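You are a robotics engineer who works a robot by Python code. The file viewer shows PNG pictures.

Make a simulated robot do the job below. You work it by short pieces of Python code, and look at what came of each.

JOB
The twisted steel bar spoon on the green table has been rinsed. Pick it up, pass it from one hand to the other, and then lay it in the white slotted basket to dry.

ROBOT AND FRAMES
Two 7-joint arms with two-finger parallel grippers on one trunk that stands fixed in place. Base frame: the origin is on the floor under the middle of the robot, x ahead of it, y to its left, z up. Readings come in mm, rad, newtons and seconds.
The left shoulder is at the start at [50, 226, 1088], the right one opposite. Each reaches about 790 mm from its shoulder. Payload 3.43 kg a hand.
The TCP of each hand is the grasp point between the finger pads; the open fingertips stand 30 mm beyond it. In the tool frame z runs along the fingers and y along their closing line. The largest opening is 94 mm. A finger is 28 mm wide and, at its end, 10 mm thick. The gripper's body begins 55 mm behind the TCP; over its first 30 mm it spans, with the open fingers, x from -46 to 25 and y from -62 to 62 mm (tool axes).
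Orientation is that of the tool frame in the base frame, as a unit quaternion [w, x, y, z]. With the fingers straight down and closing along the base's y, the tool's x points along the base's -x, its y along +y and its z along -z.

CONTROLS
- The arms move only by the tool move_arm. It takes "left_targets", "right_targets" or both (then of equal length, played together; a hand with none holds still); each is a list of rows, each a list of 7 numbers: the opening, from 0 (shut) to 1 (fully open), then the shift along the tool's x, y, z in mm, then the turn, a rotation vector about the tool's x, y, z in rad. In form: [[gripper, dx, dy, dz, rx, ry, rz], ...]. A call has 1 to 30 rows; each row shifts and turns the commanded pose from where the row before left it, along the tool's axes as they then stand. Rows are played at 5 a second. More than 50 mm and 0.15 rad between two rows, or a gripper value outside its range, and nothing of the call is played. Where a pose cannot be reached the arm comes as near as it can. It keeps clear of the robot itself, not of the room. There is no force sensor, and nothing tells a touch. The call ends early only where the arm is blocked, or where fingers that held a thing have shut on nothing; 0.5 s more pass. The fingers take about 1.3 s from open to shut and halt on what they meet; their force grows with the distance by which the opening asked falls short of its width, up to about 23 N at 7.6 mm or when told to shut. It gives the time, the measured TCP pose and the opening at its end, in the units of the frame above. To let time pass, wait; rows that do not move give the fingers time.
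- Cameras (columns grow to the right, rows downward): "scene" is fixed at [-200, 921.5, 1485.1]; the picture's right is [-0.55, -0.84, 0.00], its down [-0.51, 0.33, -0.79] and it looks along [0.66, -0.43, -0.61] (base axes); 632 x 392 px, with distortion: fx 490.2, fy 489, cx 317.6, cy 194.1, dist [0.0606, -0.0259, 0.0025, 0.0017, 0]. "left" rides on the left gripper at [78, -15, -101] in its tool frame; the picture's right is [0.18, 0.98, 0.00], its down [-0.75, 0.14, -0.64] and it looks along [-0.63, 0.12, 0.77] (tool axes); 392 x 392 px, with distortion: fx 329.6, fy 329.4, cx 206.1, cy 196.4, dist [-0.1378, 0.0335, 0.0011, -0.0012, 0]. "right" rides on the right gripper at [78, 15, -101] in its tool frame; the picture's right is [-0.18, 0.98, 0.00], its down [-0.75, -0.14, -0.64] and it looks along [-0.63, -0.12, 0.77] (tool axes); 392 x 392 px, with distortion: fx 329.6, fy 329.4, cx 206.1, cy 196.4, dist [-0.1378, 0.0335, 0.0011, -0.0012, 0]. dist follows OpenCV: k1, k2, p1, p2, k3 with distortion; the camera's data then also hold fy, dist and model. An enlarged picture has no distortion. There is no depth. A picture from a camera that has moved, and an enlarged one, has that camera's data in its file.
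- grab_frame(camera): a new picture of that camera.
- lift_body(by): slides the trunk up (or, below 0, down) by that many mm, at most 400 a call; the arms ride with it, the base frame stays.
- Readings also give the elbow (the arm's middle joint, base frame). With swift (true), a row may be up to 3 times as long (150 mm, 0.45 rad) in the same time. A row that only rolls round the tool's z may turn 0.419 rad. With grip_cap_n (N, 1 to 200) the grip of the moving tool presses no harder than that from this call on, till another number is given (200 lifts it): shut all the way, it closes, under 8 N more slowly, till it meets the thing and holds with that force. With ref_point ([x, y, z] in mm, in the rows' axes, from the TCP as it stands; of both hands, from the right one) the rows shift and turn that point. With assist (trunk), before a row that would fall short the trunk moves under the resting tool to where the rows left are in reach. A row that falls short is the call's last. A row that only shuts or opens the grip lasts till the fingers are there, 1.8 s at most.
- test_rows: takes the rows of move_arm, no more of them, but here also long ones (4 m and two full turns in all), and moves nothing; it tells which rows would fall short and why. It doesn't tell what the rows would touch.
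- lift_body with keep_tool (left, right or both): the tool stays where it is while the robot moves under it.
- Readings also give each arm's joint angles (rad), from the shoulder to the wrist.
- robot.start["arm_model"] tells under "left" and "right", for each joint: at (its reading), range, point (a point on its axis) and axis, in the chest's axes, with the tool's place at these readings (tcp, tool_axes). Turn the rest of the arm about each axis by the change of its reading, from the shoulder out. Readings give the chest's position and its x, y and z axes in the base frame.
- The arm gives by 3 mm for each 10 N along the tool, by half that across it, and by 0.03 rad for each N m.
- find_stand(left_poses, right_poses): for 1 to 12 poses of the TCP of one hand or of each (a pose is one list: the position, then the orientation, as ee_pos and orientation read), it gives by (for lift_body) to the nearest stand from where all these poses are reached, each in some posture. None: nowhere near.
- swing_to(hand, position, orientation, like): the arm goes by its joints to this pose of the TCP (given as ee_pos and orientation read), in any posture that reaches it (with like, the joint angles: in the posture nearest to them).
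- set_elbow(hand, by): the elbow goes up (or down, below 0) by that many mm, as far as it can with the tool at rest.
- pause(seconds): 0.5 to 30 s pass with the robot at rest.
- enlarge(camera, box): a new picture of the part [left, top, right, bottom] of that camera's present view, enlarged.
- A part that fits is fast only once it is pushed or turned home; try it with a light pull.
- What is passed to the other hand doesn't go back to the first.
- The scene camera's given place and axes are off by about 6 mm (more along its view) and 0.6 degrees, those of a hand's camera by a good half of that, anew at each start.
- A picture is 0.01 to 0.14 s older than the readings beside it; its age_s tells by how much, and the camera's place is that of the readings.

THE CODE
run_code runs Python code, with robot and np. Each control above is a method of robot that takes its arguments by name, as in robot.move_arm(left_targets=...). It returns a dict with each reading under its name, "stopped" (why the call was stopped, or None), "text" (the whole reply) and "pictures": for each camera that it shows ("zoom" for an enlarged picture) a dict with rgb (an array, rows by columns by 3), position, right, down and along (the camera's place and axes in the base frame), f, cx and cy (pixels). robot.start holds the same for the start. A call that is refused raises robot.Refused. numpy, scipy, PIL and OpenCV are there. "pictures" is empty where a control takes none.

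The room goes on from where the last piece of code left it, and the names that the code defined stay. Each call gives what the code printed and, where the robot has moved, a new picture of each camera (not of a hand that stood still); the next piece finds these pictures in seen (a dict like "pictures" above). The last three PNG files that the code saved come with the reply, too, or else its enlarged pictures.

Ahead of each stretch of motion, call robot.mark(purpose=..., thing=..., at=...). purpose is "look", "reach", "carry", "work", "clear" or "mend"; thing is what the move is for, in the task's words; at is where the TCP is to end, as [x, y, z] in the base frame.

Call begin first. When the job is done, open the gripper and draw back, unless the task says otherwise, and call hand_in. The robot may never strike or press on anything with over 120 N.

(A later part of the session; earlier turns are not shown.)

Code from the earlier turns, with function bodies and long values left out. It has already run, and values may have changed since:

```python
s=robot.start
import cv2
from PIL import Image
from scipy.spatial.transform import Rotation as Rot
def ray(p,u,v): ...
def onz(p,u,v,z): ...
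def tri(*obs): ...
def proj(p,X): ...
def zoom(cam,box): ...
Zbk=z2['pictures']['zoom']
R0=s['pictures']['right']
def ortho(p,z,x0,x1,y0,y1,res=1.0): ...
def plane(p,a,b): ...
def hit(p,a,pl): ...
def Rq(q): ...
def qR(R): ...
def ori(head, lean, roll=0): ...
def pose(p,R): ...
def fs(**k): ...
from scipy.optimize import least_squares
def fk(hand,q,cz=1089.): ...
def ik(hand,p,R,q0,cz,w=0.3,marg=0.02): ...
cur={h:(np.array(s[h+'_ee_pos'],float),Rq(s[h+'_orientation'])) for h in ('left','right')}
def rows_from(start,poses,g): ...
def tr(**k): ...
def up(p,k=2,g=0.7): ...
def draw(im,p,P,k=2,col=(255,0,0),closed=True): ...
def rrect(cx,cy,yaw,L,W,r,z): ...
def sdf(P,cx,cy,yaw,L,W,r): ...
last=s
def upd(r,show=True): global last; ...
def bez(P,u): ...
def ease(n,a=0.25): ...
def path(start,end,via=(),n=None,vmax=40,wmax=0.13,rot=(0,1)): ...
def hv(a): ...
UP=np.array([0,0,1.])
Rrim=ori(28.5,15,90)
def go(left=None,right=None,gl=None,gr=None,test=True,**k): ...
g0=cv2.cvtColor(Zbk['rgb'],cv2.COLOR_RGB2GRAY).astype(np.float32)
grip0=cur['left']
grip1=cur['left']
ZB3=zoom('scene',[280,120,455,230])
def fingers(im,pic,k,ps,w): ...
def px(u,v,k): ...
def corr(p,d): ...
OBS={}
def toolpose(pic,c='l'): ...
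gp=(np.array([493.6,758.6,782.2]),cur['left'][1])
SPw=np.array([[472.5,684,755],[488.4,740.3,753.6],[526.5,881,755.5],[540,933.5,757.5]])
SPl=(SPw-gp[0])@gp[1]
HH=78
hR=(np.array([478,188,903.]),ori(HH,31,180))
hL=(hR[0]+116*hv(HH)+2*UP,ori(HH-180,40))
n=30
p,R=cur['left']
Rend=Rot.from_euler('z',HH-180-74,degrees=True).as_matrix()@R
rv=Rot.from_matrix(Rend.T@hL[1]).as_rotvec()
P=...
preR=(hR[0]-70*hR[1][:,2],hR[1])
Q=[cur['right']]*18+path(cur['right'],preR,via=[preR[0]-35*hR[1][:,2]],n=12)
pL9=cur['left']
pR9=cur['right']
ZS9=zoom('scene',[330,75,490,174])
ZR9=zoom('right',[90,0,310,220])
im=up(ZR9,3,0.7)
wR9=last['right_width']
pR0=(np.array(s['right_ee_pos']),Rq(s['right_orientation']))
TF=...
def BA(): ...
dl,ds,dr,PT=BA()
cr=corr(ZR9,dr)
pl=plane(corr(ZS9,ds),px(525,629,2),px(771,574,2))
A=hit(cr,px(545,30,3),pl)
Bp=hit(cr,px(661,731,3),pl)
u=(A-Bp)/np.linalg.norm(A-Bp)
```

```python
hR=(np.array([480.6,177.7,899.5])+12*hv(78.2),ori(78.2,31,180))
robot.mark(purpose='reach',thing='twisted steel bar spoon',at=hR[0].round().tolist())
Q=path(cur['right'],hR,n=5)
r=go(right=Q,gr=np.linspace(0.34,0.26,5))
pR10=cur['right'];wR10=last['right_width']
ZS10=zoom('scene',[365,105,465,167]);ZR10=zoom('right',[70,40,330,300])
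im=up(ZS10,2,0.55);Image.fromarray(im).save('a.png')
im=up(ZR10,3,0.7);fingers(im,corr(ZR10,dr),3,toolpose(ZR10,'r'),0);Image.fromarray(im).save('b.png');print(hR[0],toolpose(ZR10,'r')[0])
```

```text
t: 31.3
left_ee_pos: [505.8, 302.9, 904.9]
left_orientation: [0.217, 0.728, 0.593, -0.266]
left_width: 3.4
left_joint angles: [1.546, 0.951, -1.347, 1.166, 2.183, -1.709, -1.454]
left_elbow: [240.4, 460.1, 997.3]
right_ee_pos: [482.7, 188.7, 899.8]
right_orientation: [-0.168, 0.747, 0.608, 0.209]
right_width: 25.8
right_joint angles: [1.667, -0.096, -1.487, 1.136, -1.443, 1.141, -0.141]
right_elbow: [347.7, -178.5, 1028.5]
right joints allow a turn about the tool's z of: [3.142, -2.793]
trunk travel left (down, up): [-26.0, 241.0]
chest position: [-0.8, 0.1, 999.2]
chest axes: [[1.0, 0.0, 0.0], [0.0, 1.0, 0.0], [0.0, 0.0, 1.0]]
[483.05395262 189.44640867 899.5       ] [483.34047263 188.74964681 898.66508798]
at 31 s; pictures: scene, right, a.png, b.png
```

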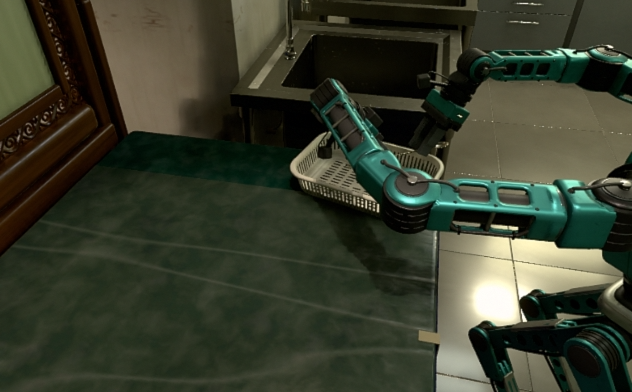

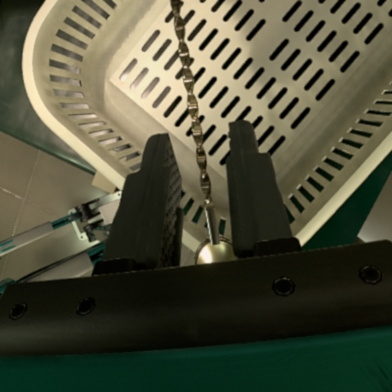

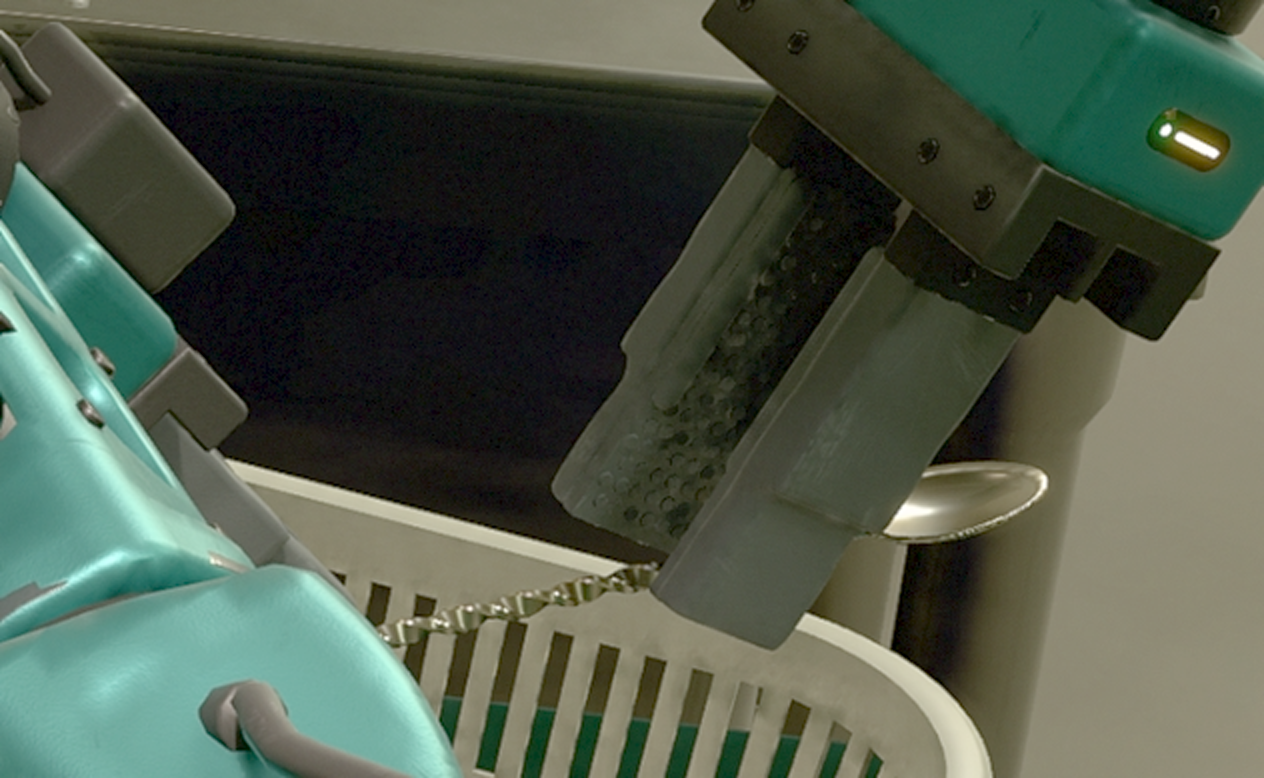

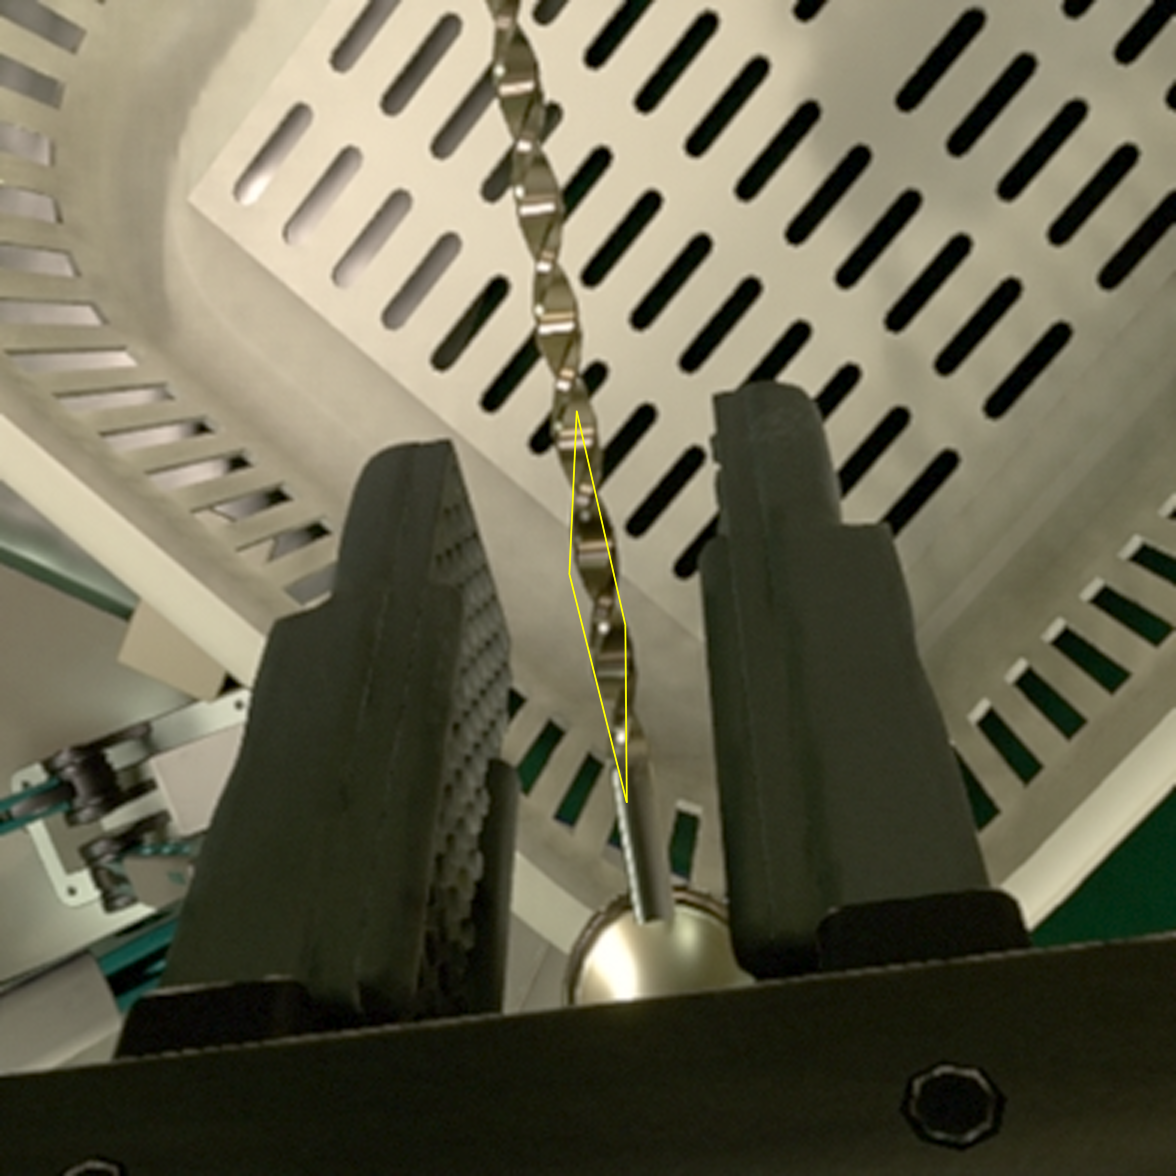

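```python
r=robot.move_arm(right_targets=[[0,0,0,0,0,0,0]]);upd(r)
pR11=cur['right']
ZS11=zoom('scene',[365,105,465,167]);ZR11=zoom('right',[70,40,330,300])
Image.fromarray(up(ZS11,2,0.55)).save('a.png');Image.fromarray(up(ZR11,2,0.7)).save('b.png')
c10=corr(ZR10,dr)
for zf in (753,):
    a=onz(c10,*px(188,201,3),zf);b=onz(c10,*px(665,490,3),zf);c=onz(c10,*px(273,154,3),zf);print(a,b,c,np.degrees(np.arctan2(*(c-b)[1::-1]))-90)
print('centre',onz(corr(ZB3,ds),*px(618,470.5,2),753))
```

```text
t: 32.3
left_ee_pos: [505.9, 302.9, 905.0]
left_orientation: [0.217, 0.729, 0.592, -0.266]
left_width: 3.4
left_joint angles: [1.546, 0.951, -1.347, 1.164, 2.183, -1.709, -1.456]
left_elbow: [240.4, 460.1, 997.3]
right_ee_pos: [482.5, 188.6, 899.8]
right_orientation: [-0.169, 0.746, 0.609, 0.208]
right_width: 3.3
right_joint angles: [1.667, -0.094, -1.485, 1.136, -1.443, 1.141, -0.145]
right_elbow: [351.1, -175.5, 1029.1]
right joints allow a turn about the tool's z of: [3.142, -2.793]
trunk travel left (down, up): [-26.0, 241.0]
chest position: [-0.8, 0.1, 999.2]
chest axes: [[1.0, 0.0, 0.0], [0.0, 1.0, 0.0], [0.0, 0.0, 1.0]]
[421.09163353 291.16358088 753.        ] [488.05910958 206.87265815 753.        ] [440.09031893 292.83827416 753.        ] 29.16150548211391
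centre [566.45131647 285.54520724 753.        ]
at 32 s; pictures: scene, right, a.png, b.png
```

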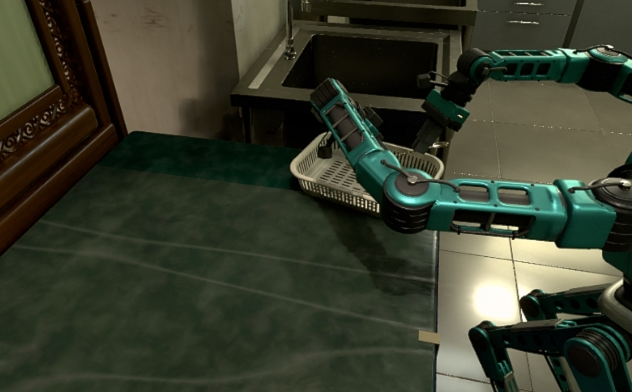

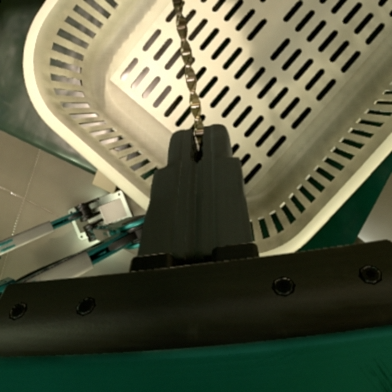

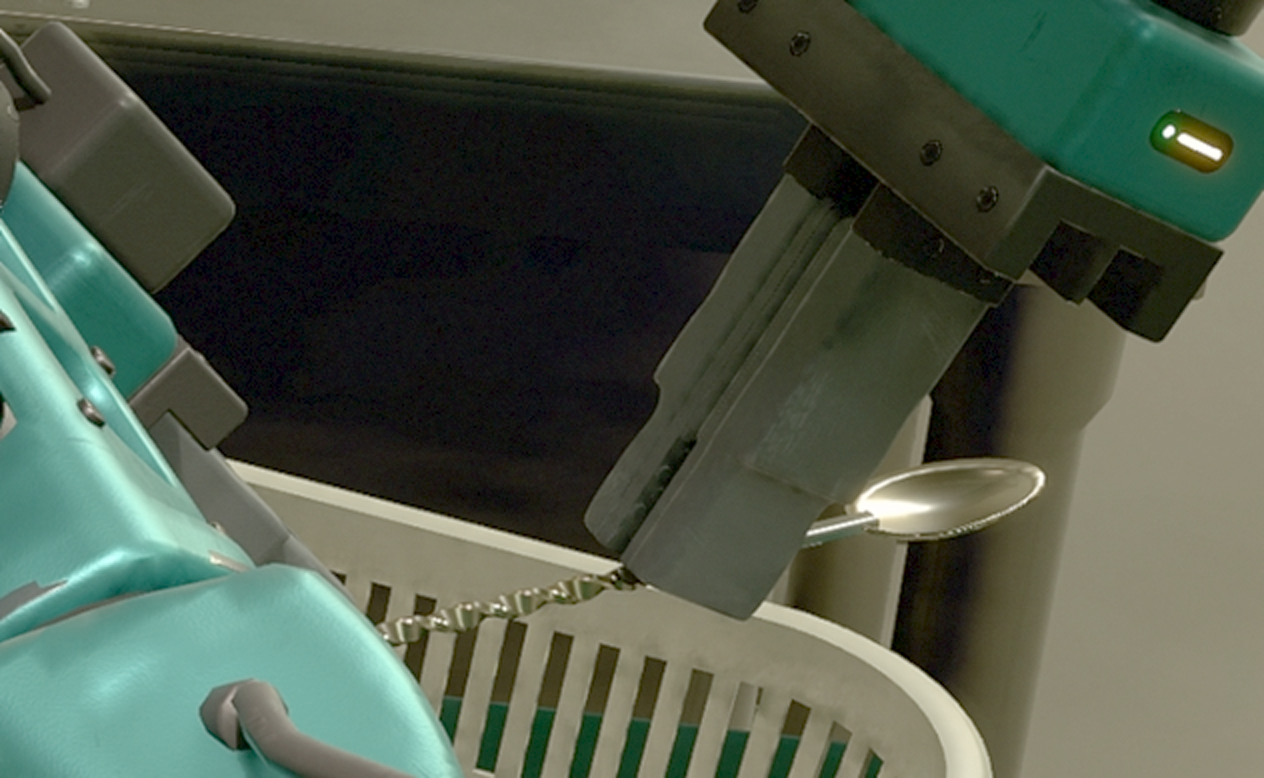

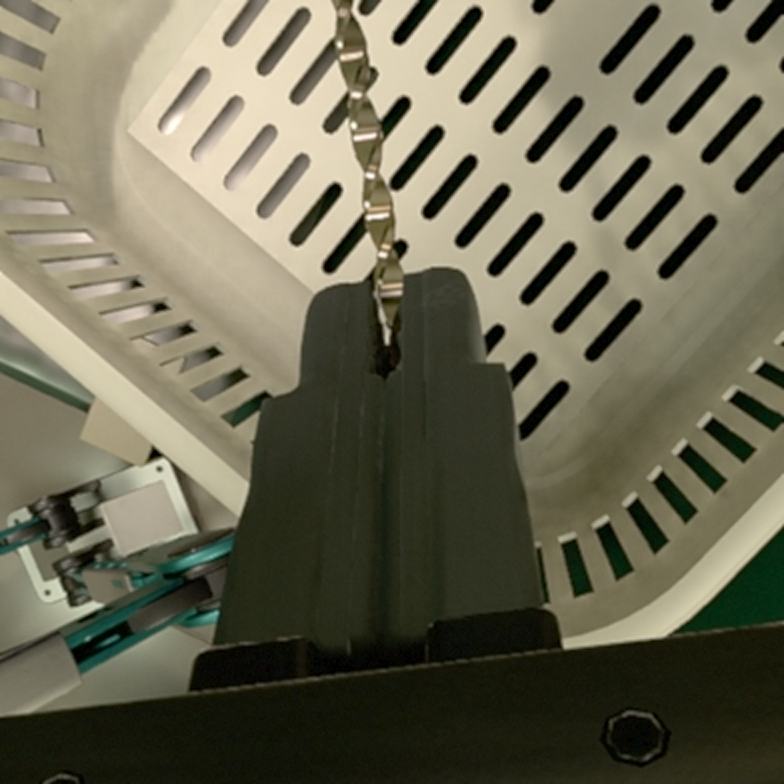

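```python
waitL=(np.array([440,385,950.]),Rrim)
p,R=cur['left']
P=path(cur['left'],waitL,via=[p-55*R[:,2],p-85*R[:,2]],n=10,rot=(0.15,1))
print(np.array([np.r_[R.T@(a+b@[13,0,30]-p-R@[13,0,30])] for a,b in P]).round(),max(np.linalg.norm(x[4:]) for x in rows_from(cur['left'],P,0)))
P=path(cur['left'],waitL,via=[p-55*R[:,2],p-85*R[:,2]],rot=(0.15,1));print(len(P))
place=(np.array([566,285,787.])-63*hv(47),ori(47,31,180))
Q=path(cur['right'],(place[0]+12*UP,place[1]),via=[place[0]+105*UP],n=10,rot=(0,0.7))
print(tr(left_targets=rows_from(cur['left'],P+[P[-1]]*len(Q),0.4),right_targets=rows_from(cur['right'],[cur['right']]*len(P)+Q,0)))
SPr=(np.array([PT['h_tip'],PT['h_tip']+258.5*hv(78.2)])-pR11[0])@pR11[1]
for a,b in Q:
    E=a+SPr@b.T;print(E.round().ravel(),sdf(E,566,285,29,318,221,50).round())
```

```text
[[  0.  -0.  -5.]
 [  0.  -0. -19.]
 [  3.  -1. -38.]
 [  7.  -4. -57.]
 [ 13. -14. -73.]
 [ 19. -29. -83.]
 [ 26. -46. -89.]
 [ 33. -64. -93.]
 [ 37. -78. -95.]
 [ 39. -84. -95.]] 0.15470859584503133
13
every row is in reach
[470. 128. 875. 530. 380. 875.] [  9. -10.]
[473. 140. 871. 552. 386. 871.] [ -2. -16.]
[476. 153. 864. 578. 390. 864.] [-14. -24.]
[478. 165. 853. 602. 392. 853.] [-23. -35.]
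[478. 175. 839. 623. 389. 839.] [-29. -48.]
[477. 184. 824. 642. 382. 824.] [-32. -45.]
[476. 189. 809. 653. 377. 808.] [-34. -38.]
[477. 191. 793. 654. 379. 792.] [-35. -36.]
[477. 191. 780. 654. 379. 779.] [-36. -36.]
[477. 191. 775. 655. 380. 774.] [-36. -36.]
at 32 s; pictures: scene
```

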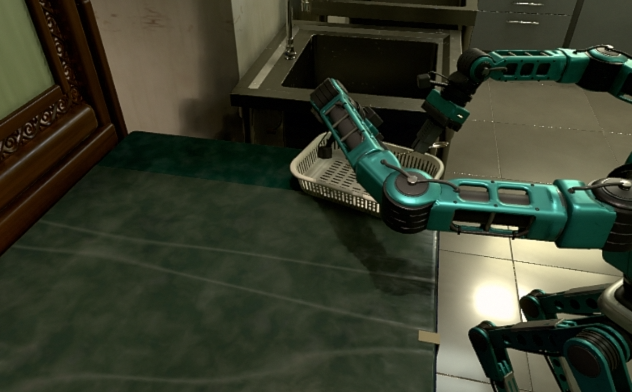

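```python
robot.mark(purpose='clear',thing='twisted steel bar spoon',at=waitL[0].round().tolist())
P=path(cur['left'],waitL,via=[p-55*R[:,2],p-85*R[:,2]],rot=(0.15,1),n=11)
r=go(left=[cur['left']]+P,gl=[0.35]+list(np.linspace(0.35,0.5,len(P))))
ZS12=zoom('scene',[350,100,470,175]);ZR12=zoom('right',[70,40,330,300])
Image.fromarray(up(ZS12,2,0.55)).save('a.png');Image.fromarray(np.hstack([up(ZR11,2,0.7),up(ZR12,2,0.7)])).save('b.png')
```

```text
t: 36.0
left_ee_pos: [437.4, 384.7, 948.7]
left_orientation: [0.065, 0.508, 0.851, 0.115]
left_width: 47.4
left_joint angles: [1.861, 1.248, -1.475, 1.841, 1.518, -1.784, -0.513]
left_elbow: [158.9, 509.4, 1034.4]
right_ee_pos: [482.9, 188.5, 899.5]
right_orientation: [-0.168, 0.747, 0.608, 0.209]
right_width: 3.3
right_joint angles: [1.667, -0.094, -1.487, 1.136, -1.443, 1.14, -0.141]
right_elbow: [350.3, -176.8, 1030.6]
left joints allow a turn about the tool's z of: [2.443, -3.491]
trunk travel left (down, up): [-26.0, 241.0]
chest position: [-0.8, 0.1, 999.4]
chest axes: [[1.0, 0.0, 0.0], [0.0, 1.0, 0.0], [0.0, 0.0, 1.0]]
at 36 s; pictures: scene, left, a.png, b.png
```

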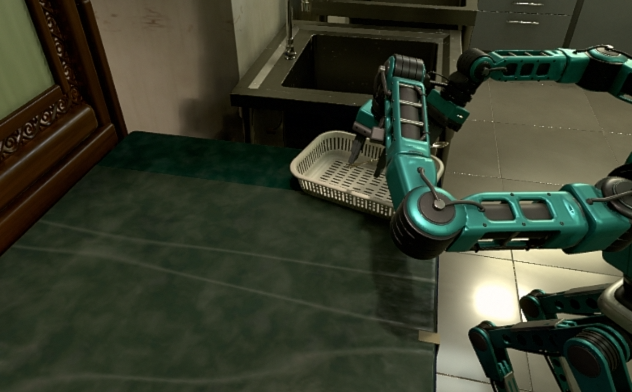

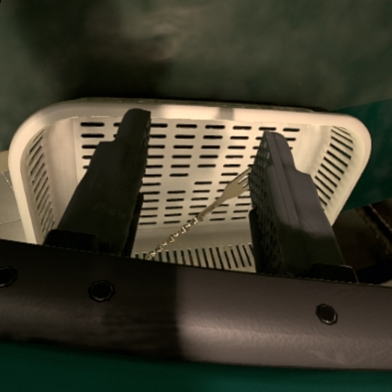

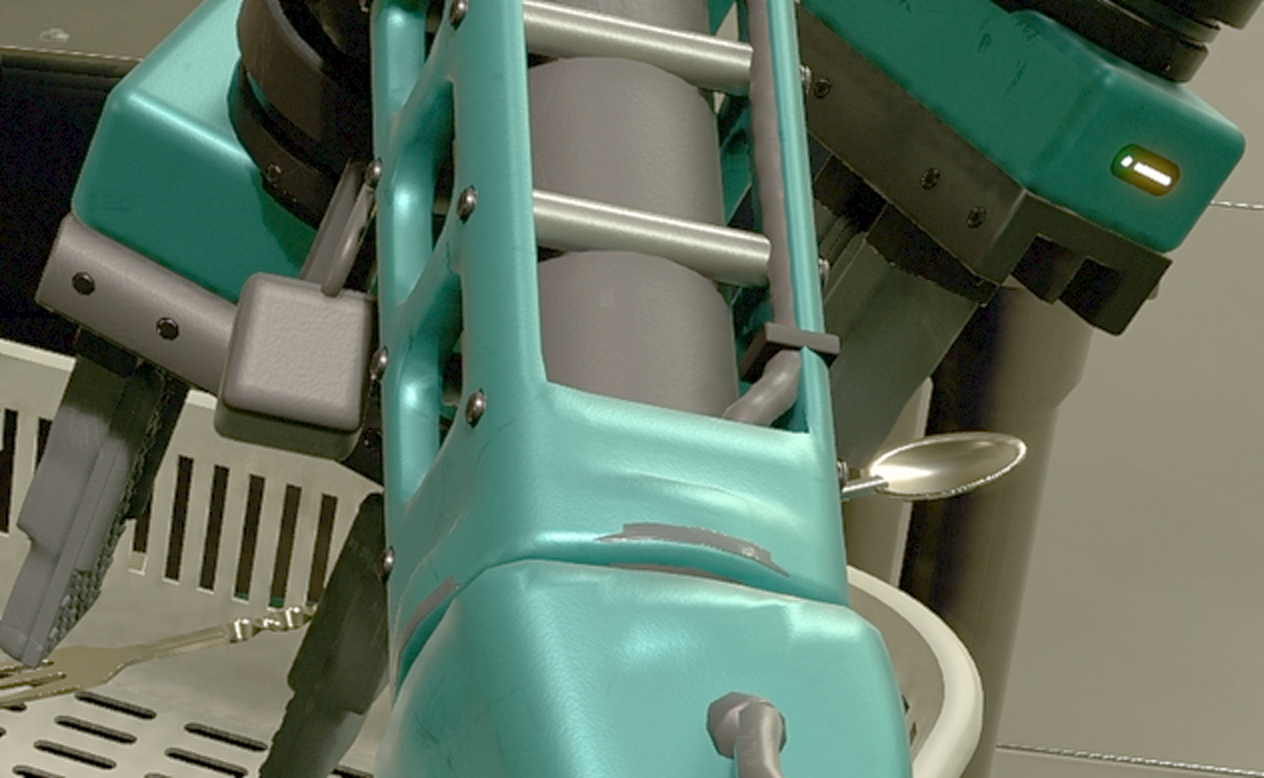

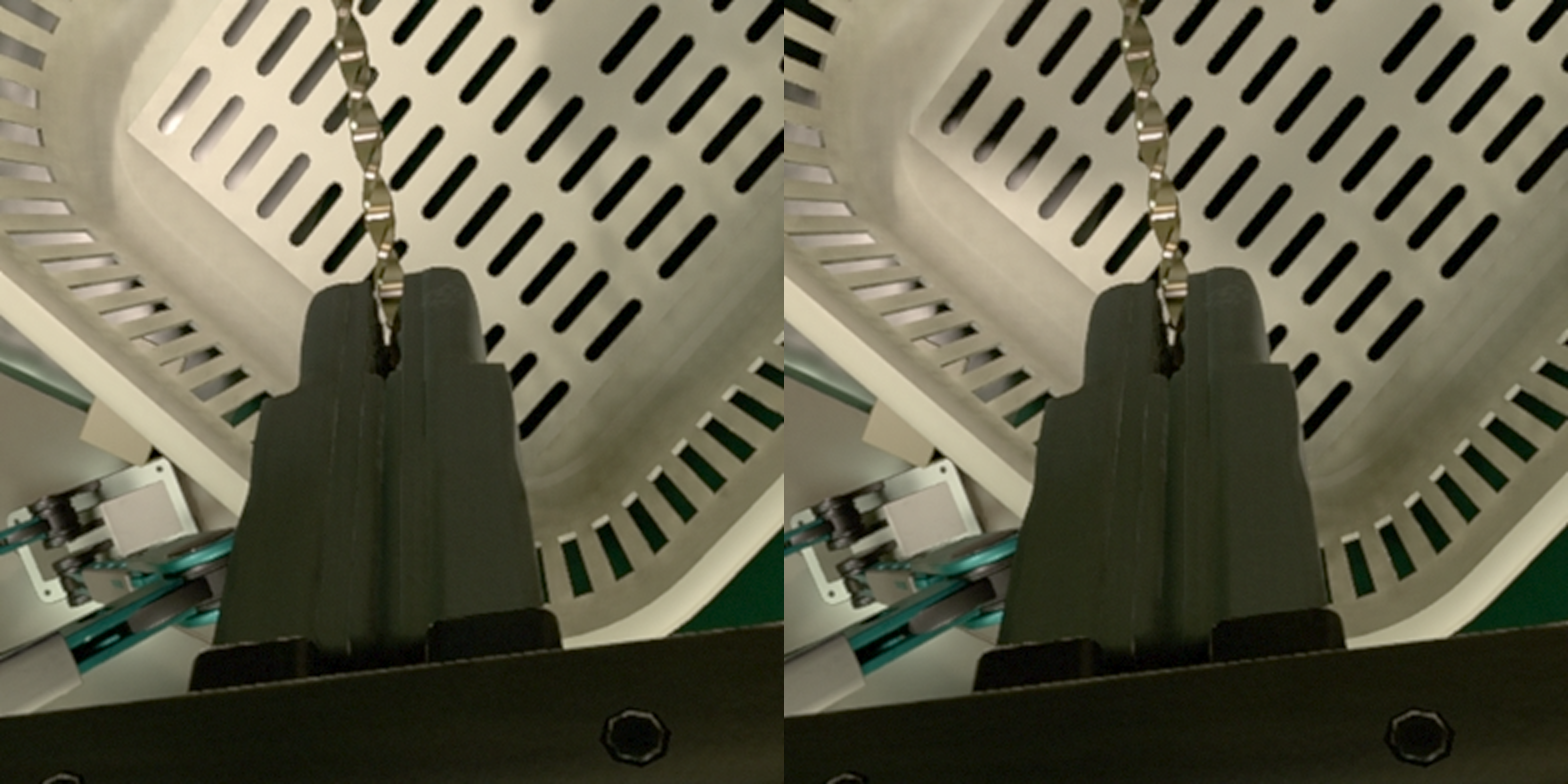

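```python
robot.mark(purpose='carry',thing='twisted steel bar spoon',at=place[0].round().tolist())
Q=path(cur['right'],(place[0]+3*UP,ori(47,30.5,180)),via=[place[0]+105*UP],n=11,rot=(0,0.65))
r=go(right=Q,gr=0)
L13=seen['left'] if 'left' in seen else None
ZL13=zoom('left',[110,110,290,290]);ZS13=zoom('scene',[285,120,405,195]);ZR13=zoom('right',[60,0,330,270])
Image.fromarray(up(ZL13,3,0.8)).save('a.png');Image.fromarray(up(ZS13,2,0.7)).save('b.png');Image.fromarray(up(ZR13,2,0.7)).save('c.png')
```

```text
t: 38.7
left_ee_pos: [437.4, 384.8, 948.8]
left_orientation: [0.066, 0.508, 0.851, 0.115]
left_width: 47.4
left_joint angles: [1.861, 1.248, -1.475, 1.84, 1.52, -1.784, -0.515]
left_elbow: [158.9, 509.4, 1034.4]
right_ee_pos: [523.8, 240.1, 790.2]
right_orientation: [-0.107, 0.885, 0.384, 0.24]
right_width: 3.3
right_joint angles: [1.541, -0.398, -1.731, 0.761, -1.686, 0.951, 0.415]
right_elbow: [323.0, -89.5, 987.4]
right joints allow a turn about the tool's z of: [2.618, -3.316]
trunk travel left (down, up): [-26.0, 241.0]
chest position: [-0.8, 0.1, 999.4]
chest axes: [[1.0, 0.0, 0.0], [0.0, 1.0, 0.0], [0.0, 0.0, 1.0]]
at 39 s; pictures: scene, right, a.png, b.png, c.png
```

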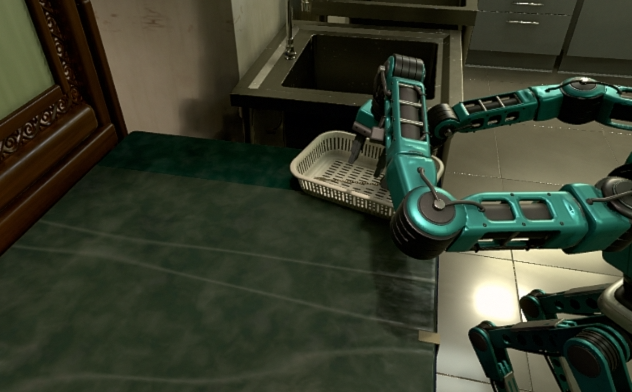

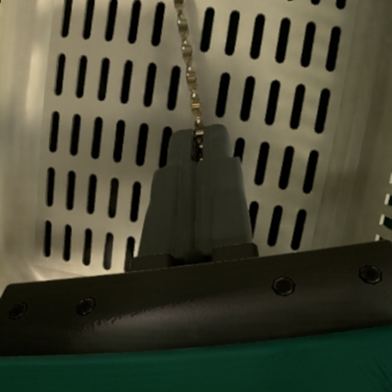

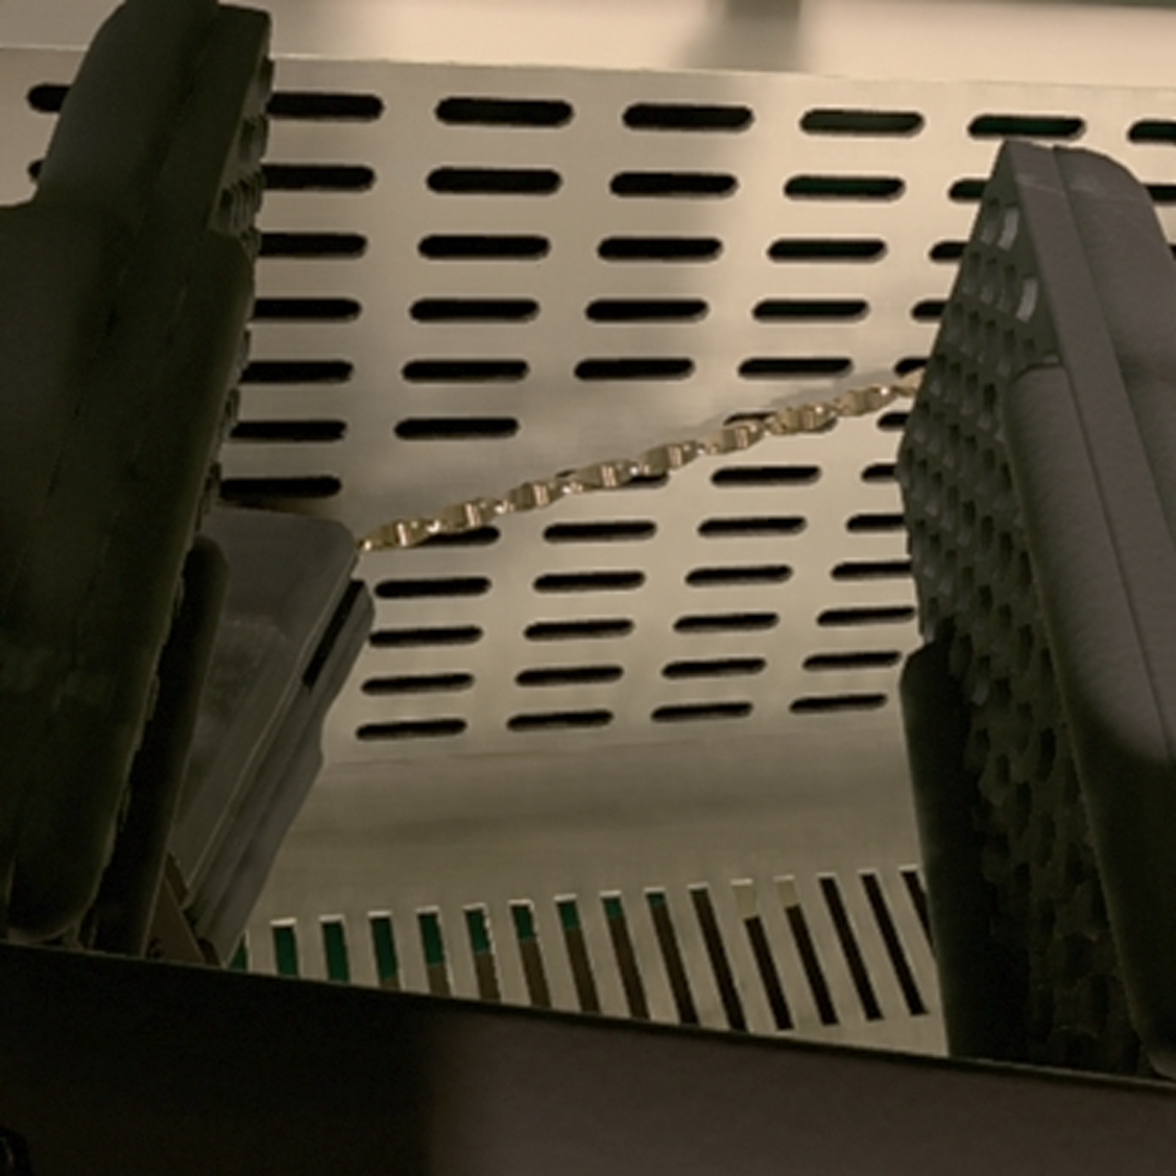

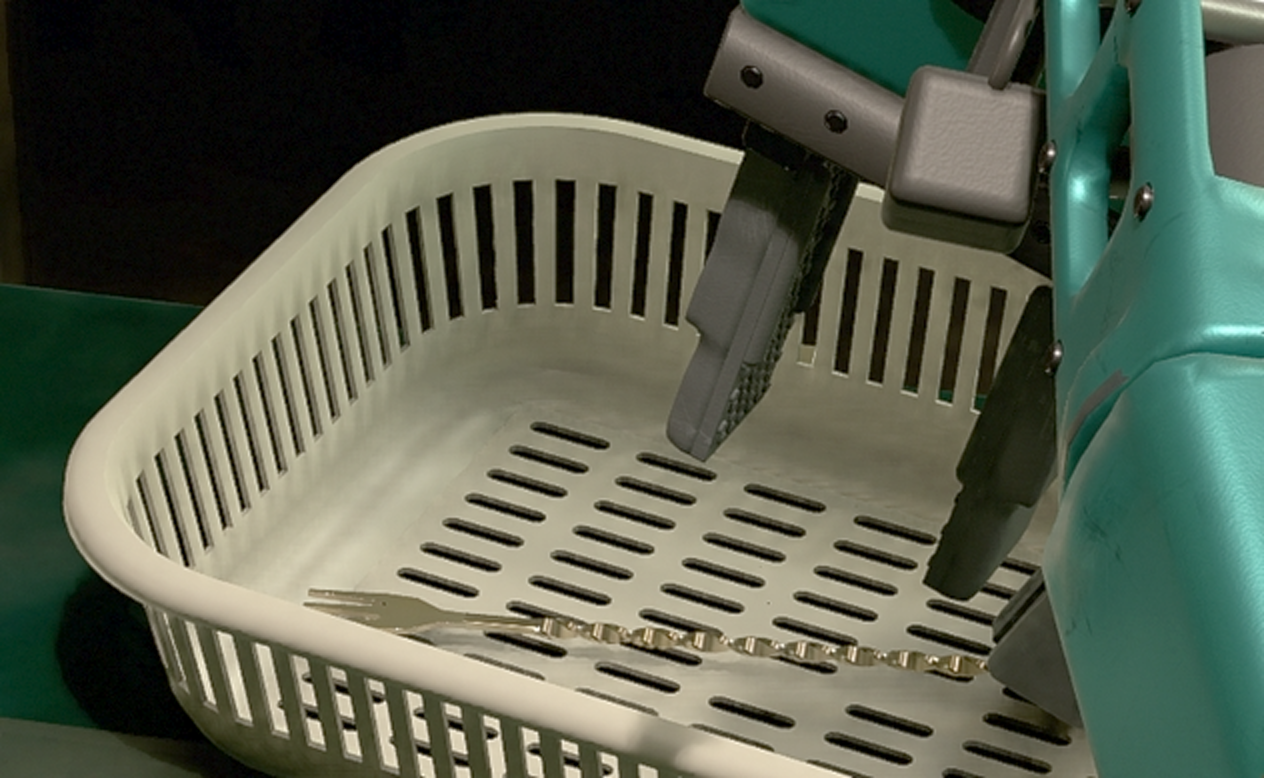

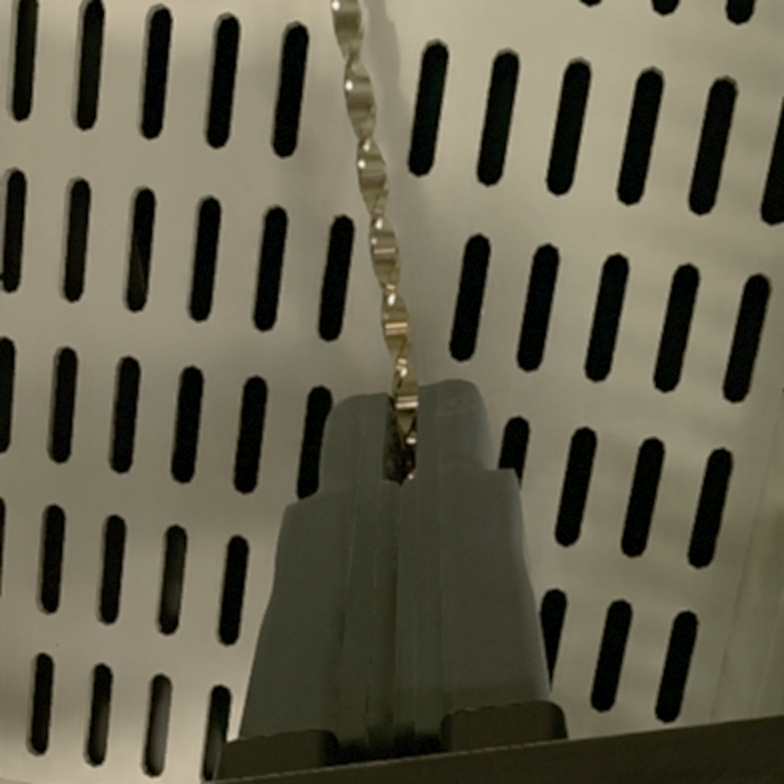

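```python
c13=corr(ZR13,dr)
ref=np.linalg.norm(onz(c10,*px(273,154,3),753)-onz(c10,*px(665,490,3),753))/8
zs=np.arange(748,762);pit=[np.linalg.norm(onz(c13,*px(77,240,2),z)-onz(c13,*px(746,338,2),z))/10 for z in zs]
zf=np.interp(ref,pit[::-1],zs[::-1]);tp=toolpose(ZR13,'r');gap=(tp[0]+tp[1]@[-13.5,0,30])[2]-zf
print(ref,zf,gap)
dn=float(np.clip(gap-1,0,3.5))
p,R=cur['right'];R2=Rot.from_rotvec(np.radians(0.8)*hv(47+90)).as_matrix()@R
r=go(right=[(p-dn*UP-1.5*hv(47),R2)]*2,gr=0)
robot.mark(purpose='clear',thing='twisted steel bar spoon',at=[410,10,960])
upd(robot.move_arm(right_targets=[[0.25,0,0,0,0,0,0]]),False)
ZS14=zoom('scene',[285,120,405,195]);Image.fromarray(up(ZS14,2,0.7)).save('b.png')
```

```text
12.30541802232276 752.5688999461105 2.858352779552206
t: 39.2
left_ee_pos: [437.4, 384.8, 948.8]
left_orientation: [0.066, 0.508, 0.851, 0.115]
left_width: 47.4
left_joint angles: [1.861, 1.248, -1.475, 1.84, 1.52, -1.784, -0.515]
left_elbow: [158.9, 509.4, 1034.4]
right_ee_pos: [522.7, 238.3, 787.9]
right_orientation: [-0.103, 0.887, 0.384, 0.236]
right_width: 3.3
right_joint angles: [1.541, -0.398, -1.733, 0.763, -1.682, 0.958, 0.414]
right_elbow: [323.0, -89.5, 987.4]
right joints allow a turn about the tool's z of: [2.618, -3.316]
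trunk travel left (down, up): [-26.0, 241.0]
chest position: [-0.8, 0.1, 999.4]
chest axes: [[1.0, 0.0, 0.0], [0.0, 1.0, 0.0], [0.0, 0.0, 1.0]]
at 40 s; pictures: scene, right, b.png
```

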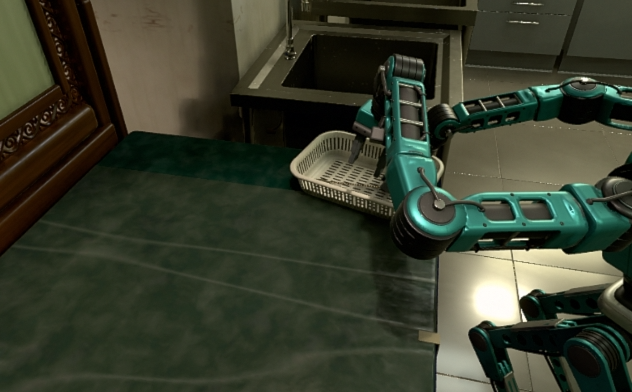

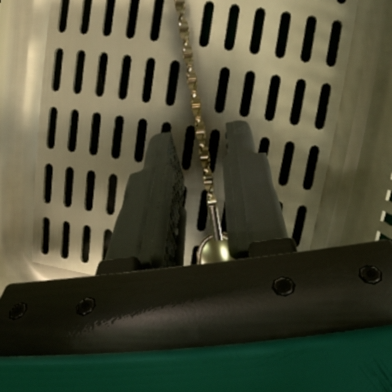

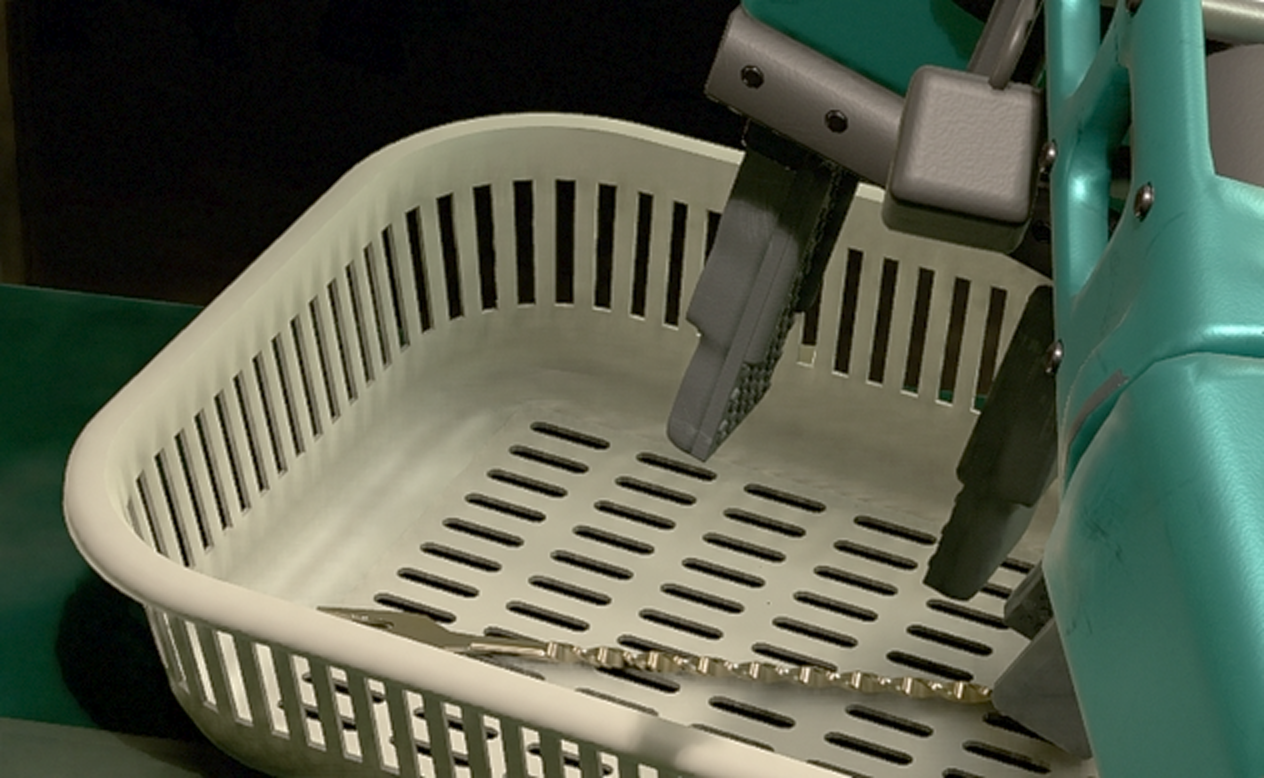

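```python
p,R=cur['right'];endR=(np.array([410,-20,975.]),ori(60,22,180))
Q=path(cur['right'],endR,via=[p+80*UP-20*hv(47),p+175*UP-50*hv(47)],n=13,rot=(0.2,1))
for a,b in Q:
    t=a+b@[-13.5,0,30];print(t.round(),sdf(t[None],566,285,29,318,221,50).round())
pl_,Rl=cur['left'];gt=(grip1[0]-0.5*UP,grip1[1])
P=path(cur['left'],gt,via=[np.array([415,250,930.]),gt[0]-120*gt[1][:,2],gt[0]-80*gt[1][:,2]],n=12)
print(np.array([gt[1].T@(a-gt[0]) for a,b in P]).round())
assert all(abs((gt[1].T@(a-gt[0]))[1])<6 for a,b in P if a[2]<875)
assert all(sdf((a+b@[-13.5,0,30])[None],566,285,29,318,221,50)[0]<-45 for a,b in Q if a[2]<870)
k=8
QQ=Q+[Q[-1]]*(k+len(P)-len(Q));PP=[cur['left']]*k+P
gr=[0.25]*4+list(np.linspace(0.35,1,8));gr+=[1]*(len(QQ)-len(gr))
print(tr(left_targets=rows_from(cur['left'],PP,0.5),right_targets=rows_from(cur['right'],QQ,gr)))
print([int(np.linalg.norm(a[0]-b[0])) for a,b in zip(PP,QQ)])
```

```text
[523. 239. 763.] [-91.]
[519. 235. 785.] [-89.]
[513. 226. 816.] [-84.]
[504. 211. 846.] [-68.]
[493. 190. 873.] [-49.]
[481. 164. 894.] [-26.]
[469. 135. 910.] [4.]
[456. 104. 922.] [37.]
[444.  72. 930.] [71.]
[431.  39. 936.] [106.]
[420.   9. 940.] [138.]
[412. -13. 942.] [162.]
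[409. -21. 942.] [170.]
[[ 142.  126.  -97.]
 [ 127.  113.  -98.]
 [ 106.   96.  -99.]
 [  85.   78. -101.]
 [  63.   59. -102.]
 [  42.   40. -102.]
 [  22.   22.  -98.]
 [   7.    7.  -81.]
 [   1.    1.  -54.]
 [   0.    0.  -27.]
 [   0.    0.   -7.]
 [   0.    0.    0.]]
every row is in reach
[228, 216, 203, 200, 208, 226, 252, 281, 306, 319, 324, 319, 300, 273, 250, 237, 244, 258, 270, 274]
at 40 s; pictures: scene
```

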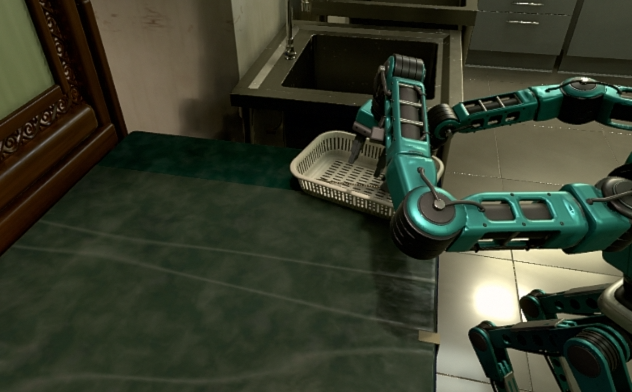

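```python
robot.mark(purpose='clear',thing='twisted steel bar spoon',at=endR[0].tolist())
r=robot.move_arm(right_targets=rows_from(cur['right'],Q,gr[:len(Q)]));upd(r,False);assert r['stopped'] is None
robot.mark(purpose='reach',thing='white slotted basket',at=gt[0].round().tolist())
r=go(left=P,gl=0.5,test=False)
print(gt[0])
```

```text
t: 45.8
left_ee_pos: [422.1, 205.8, 822.2]
left_orientation: [0.065, 0.505, 0.854, 0.113]
left_width: 47.4
left_joint angles: [1.642, 0.894, -1.628, 2.098, 1.353, -1.585, 0.138]
left_elbow: [254.7, 450.4, 1015.4]
right_ee_pos: [410.5, -19.4, 976.4]
right_orientation: [-0.098, 0.85, 0.491, 0.163]
right_width: 93.6
right_joint angles: [1.908, 0.527, -1.447, 1.866, -1.325, 1.396, 0.342]
right_elbow: [303.6, -363.8, 1088.8]
left joints allow a turn about the tool's z of: [3.142, -2.793]
trunk travel left (down, up): [-26.0, 241.0]
chest position: [0.3, 0.6, 998.8]
chest axes: [[1.0, 0.0, 0.0], [0.0, 1.0, 0.0], [0.0, 0.0, 1.0]]
[420.8 207.4 821.2]
at 46 s; pictures: scene, right, left
```

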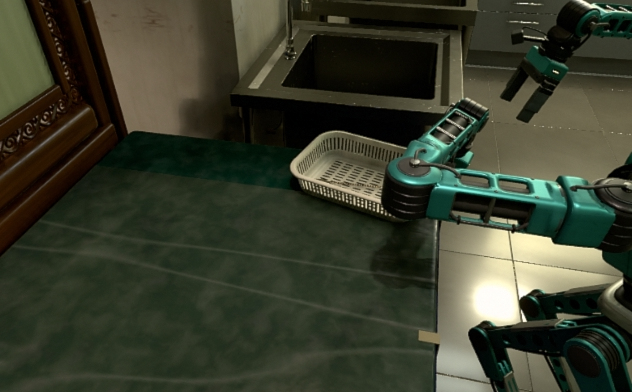

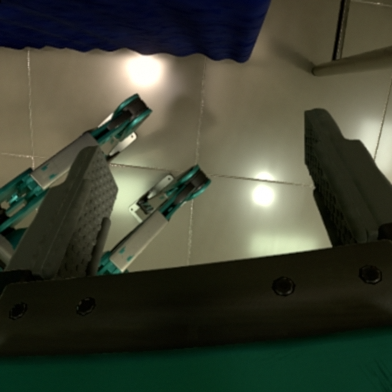

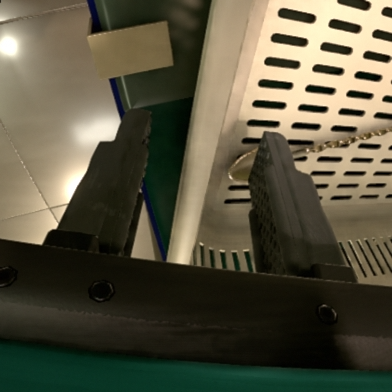

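```python
r=robot.move_arm(left_targets=[[0,0,0,0,0,0,0]],grip_cap_n=18);upd(r,False);print(r['left_width']);assert 9<r['left_width']<17
robot.mark(purpose='work',thing='white slotted basket',at=grip0[0].round().tolist())
p,R=cur['left'];end=(grip0[0]+[1,-1.5,0.7],grip0[1])
P=path(cur['left'],end,via=[p+7*UP,(p+end[0])/2+4*UP,end[0]+7*UP],n=17)
r=go(left=P,gl=0)
Zbk4=zoom('scene',[150,115,325,225])
Image.fromarray(np.hstack([Zbk4['rgb'],Zbk4['rgb']//2+Zbk['rgb']//2])).save('a.png')
```

```text
13.0
t: 51.2
left_ee_pos: [607.6, 466.0, 821.9]
left_orientation: [0.067, 0.504, 0.854, 0.113]
left_width: 13.0
left_joint angles: [1.604, 0.831, -1.616, 0.88, 1.461, -1.346, -1.0]
left_elbow: [271.2, 436.8, 1005.3]
right_ee_pos: [410.5, -19.5, 976.4]
right_orientation: [-0.098, 0.85, 0.491, 0.163]
right_width: 93.6
right_joint angles: [1.908, 0.527, -1.447, 1.866, -1.325, 1.396, 0.342]
right_elbow: [303.6, -363.8, 1088.8]
left joints allow a turn about the tool's z of: [1.92, -4.014]
trunk travel left (down, up): [-26.0, 241.0]
chest position: [0.3, 0.6, 999.1]
chest axes: [[1.0, 0.0, 0.0], [0.0, 1.0, 0.0], [0.0, 0.0, 1.0]]
at 51 s; pictures: scene, left, a.png
```

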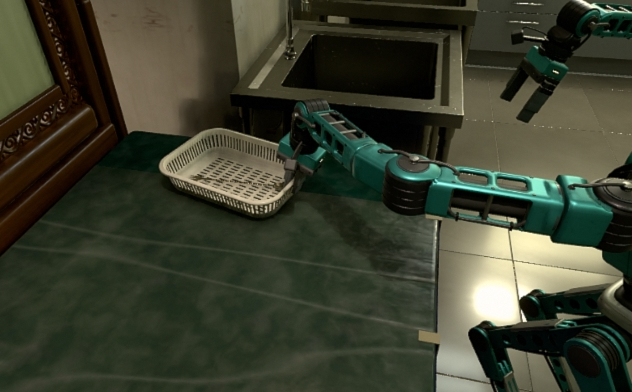

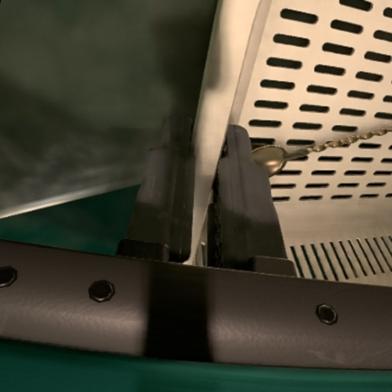

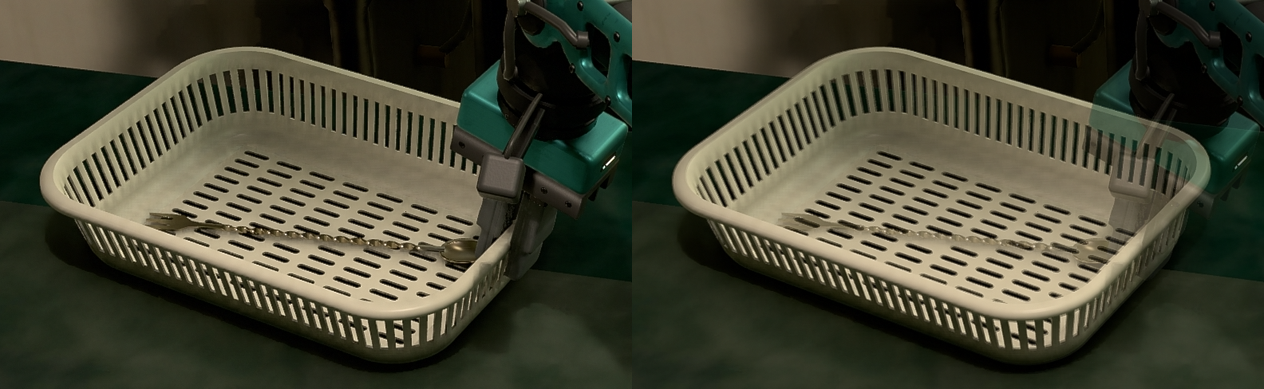

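```python
endL=(np.array([430,420,965.]),ori(28.5,10,90))
robot.mark(purpose='clear',thing='white slotted basket',at=endL[0].tolist())
p,R=cur['left']
P=path(cur['left'],endL,via=[p-70*R[:,2],p-130*R[:,2]],n=10,rot=(0.3,1))
assert all(abs((R.T@(a-p))[1])<7 for a,b in P if a[2]<865)
r=go(left=[(p,R)]+P,gl=[0.5]*4+list(np.linspace(0.6,1,6))+[1],grip_cap_n=200)
Zbk5=zoom('scene',[150,115,325,225])
g1=cv2.cvtColor(Zbk5['rgb'],cv2.COLOR_RGB2GRAY).astype(np.float32)
for nm,(a,b,c,d) in dict(farleft=(30,130,150,250),near=(320,290,440,370)).items():
    print(nm,cv2.phaseCorrelate(g0[b:d,a:c].copy(),g1[b:d,a:c].copy(),cv2.createHanningWindow((c-a,d-b),cv2.CV_32F)))
Image.fromarray(up(Zbk5,2,0.8)).save('a.png')
```

```text
t: 54.3
left_ee_pos: [428.7, 422.1, 965.9]
left_orientation: [0.046, 0.509, 0.857, 0.073]
left_width: 93.8
left_joint angles: [1.93, 1.276, -1.503, 1.707, 1.593, -1.859, -0.653]
left_elbow: [148.7, 510.2, 1037.7]
right_ee_pos: [410.5, -19.4, 976.3]
right_orientation: [-0.098, 0.85, 0.491, 0.163]
right_width: 93.6
right_joint angles: [1.906, 0.527, -1.449, 1.868, -1.326, 1.395, 0.342]
right_elbow: [306.7, -360.2, 1093.5]
left joints allow a turn about the tool's z of: [2.269, -3.665]
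trunk travel left (down, up): [-26.0, 241.0]
chest position: [-1.2, 0.0, 998.3]
chest axes: [[1.0, 0.0, 0.0], [0.0, 1.0, 0.0], [0.0, 0.0, 1.0]]
farleft ((-0.8579297090642015, -0.3943560286948724), 0.8928474320305718)
near ((-0.04197687515605253, -1.2682415072357571), 0.9380276719729106)
at 54 s; pictures: scene, left, a.png
```

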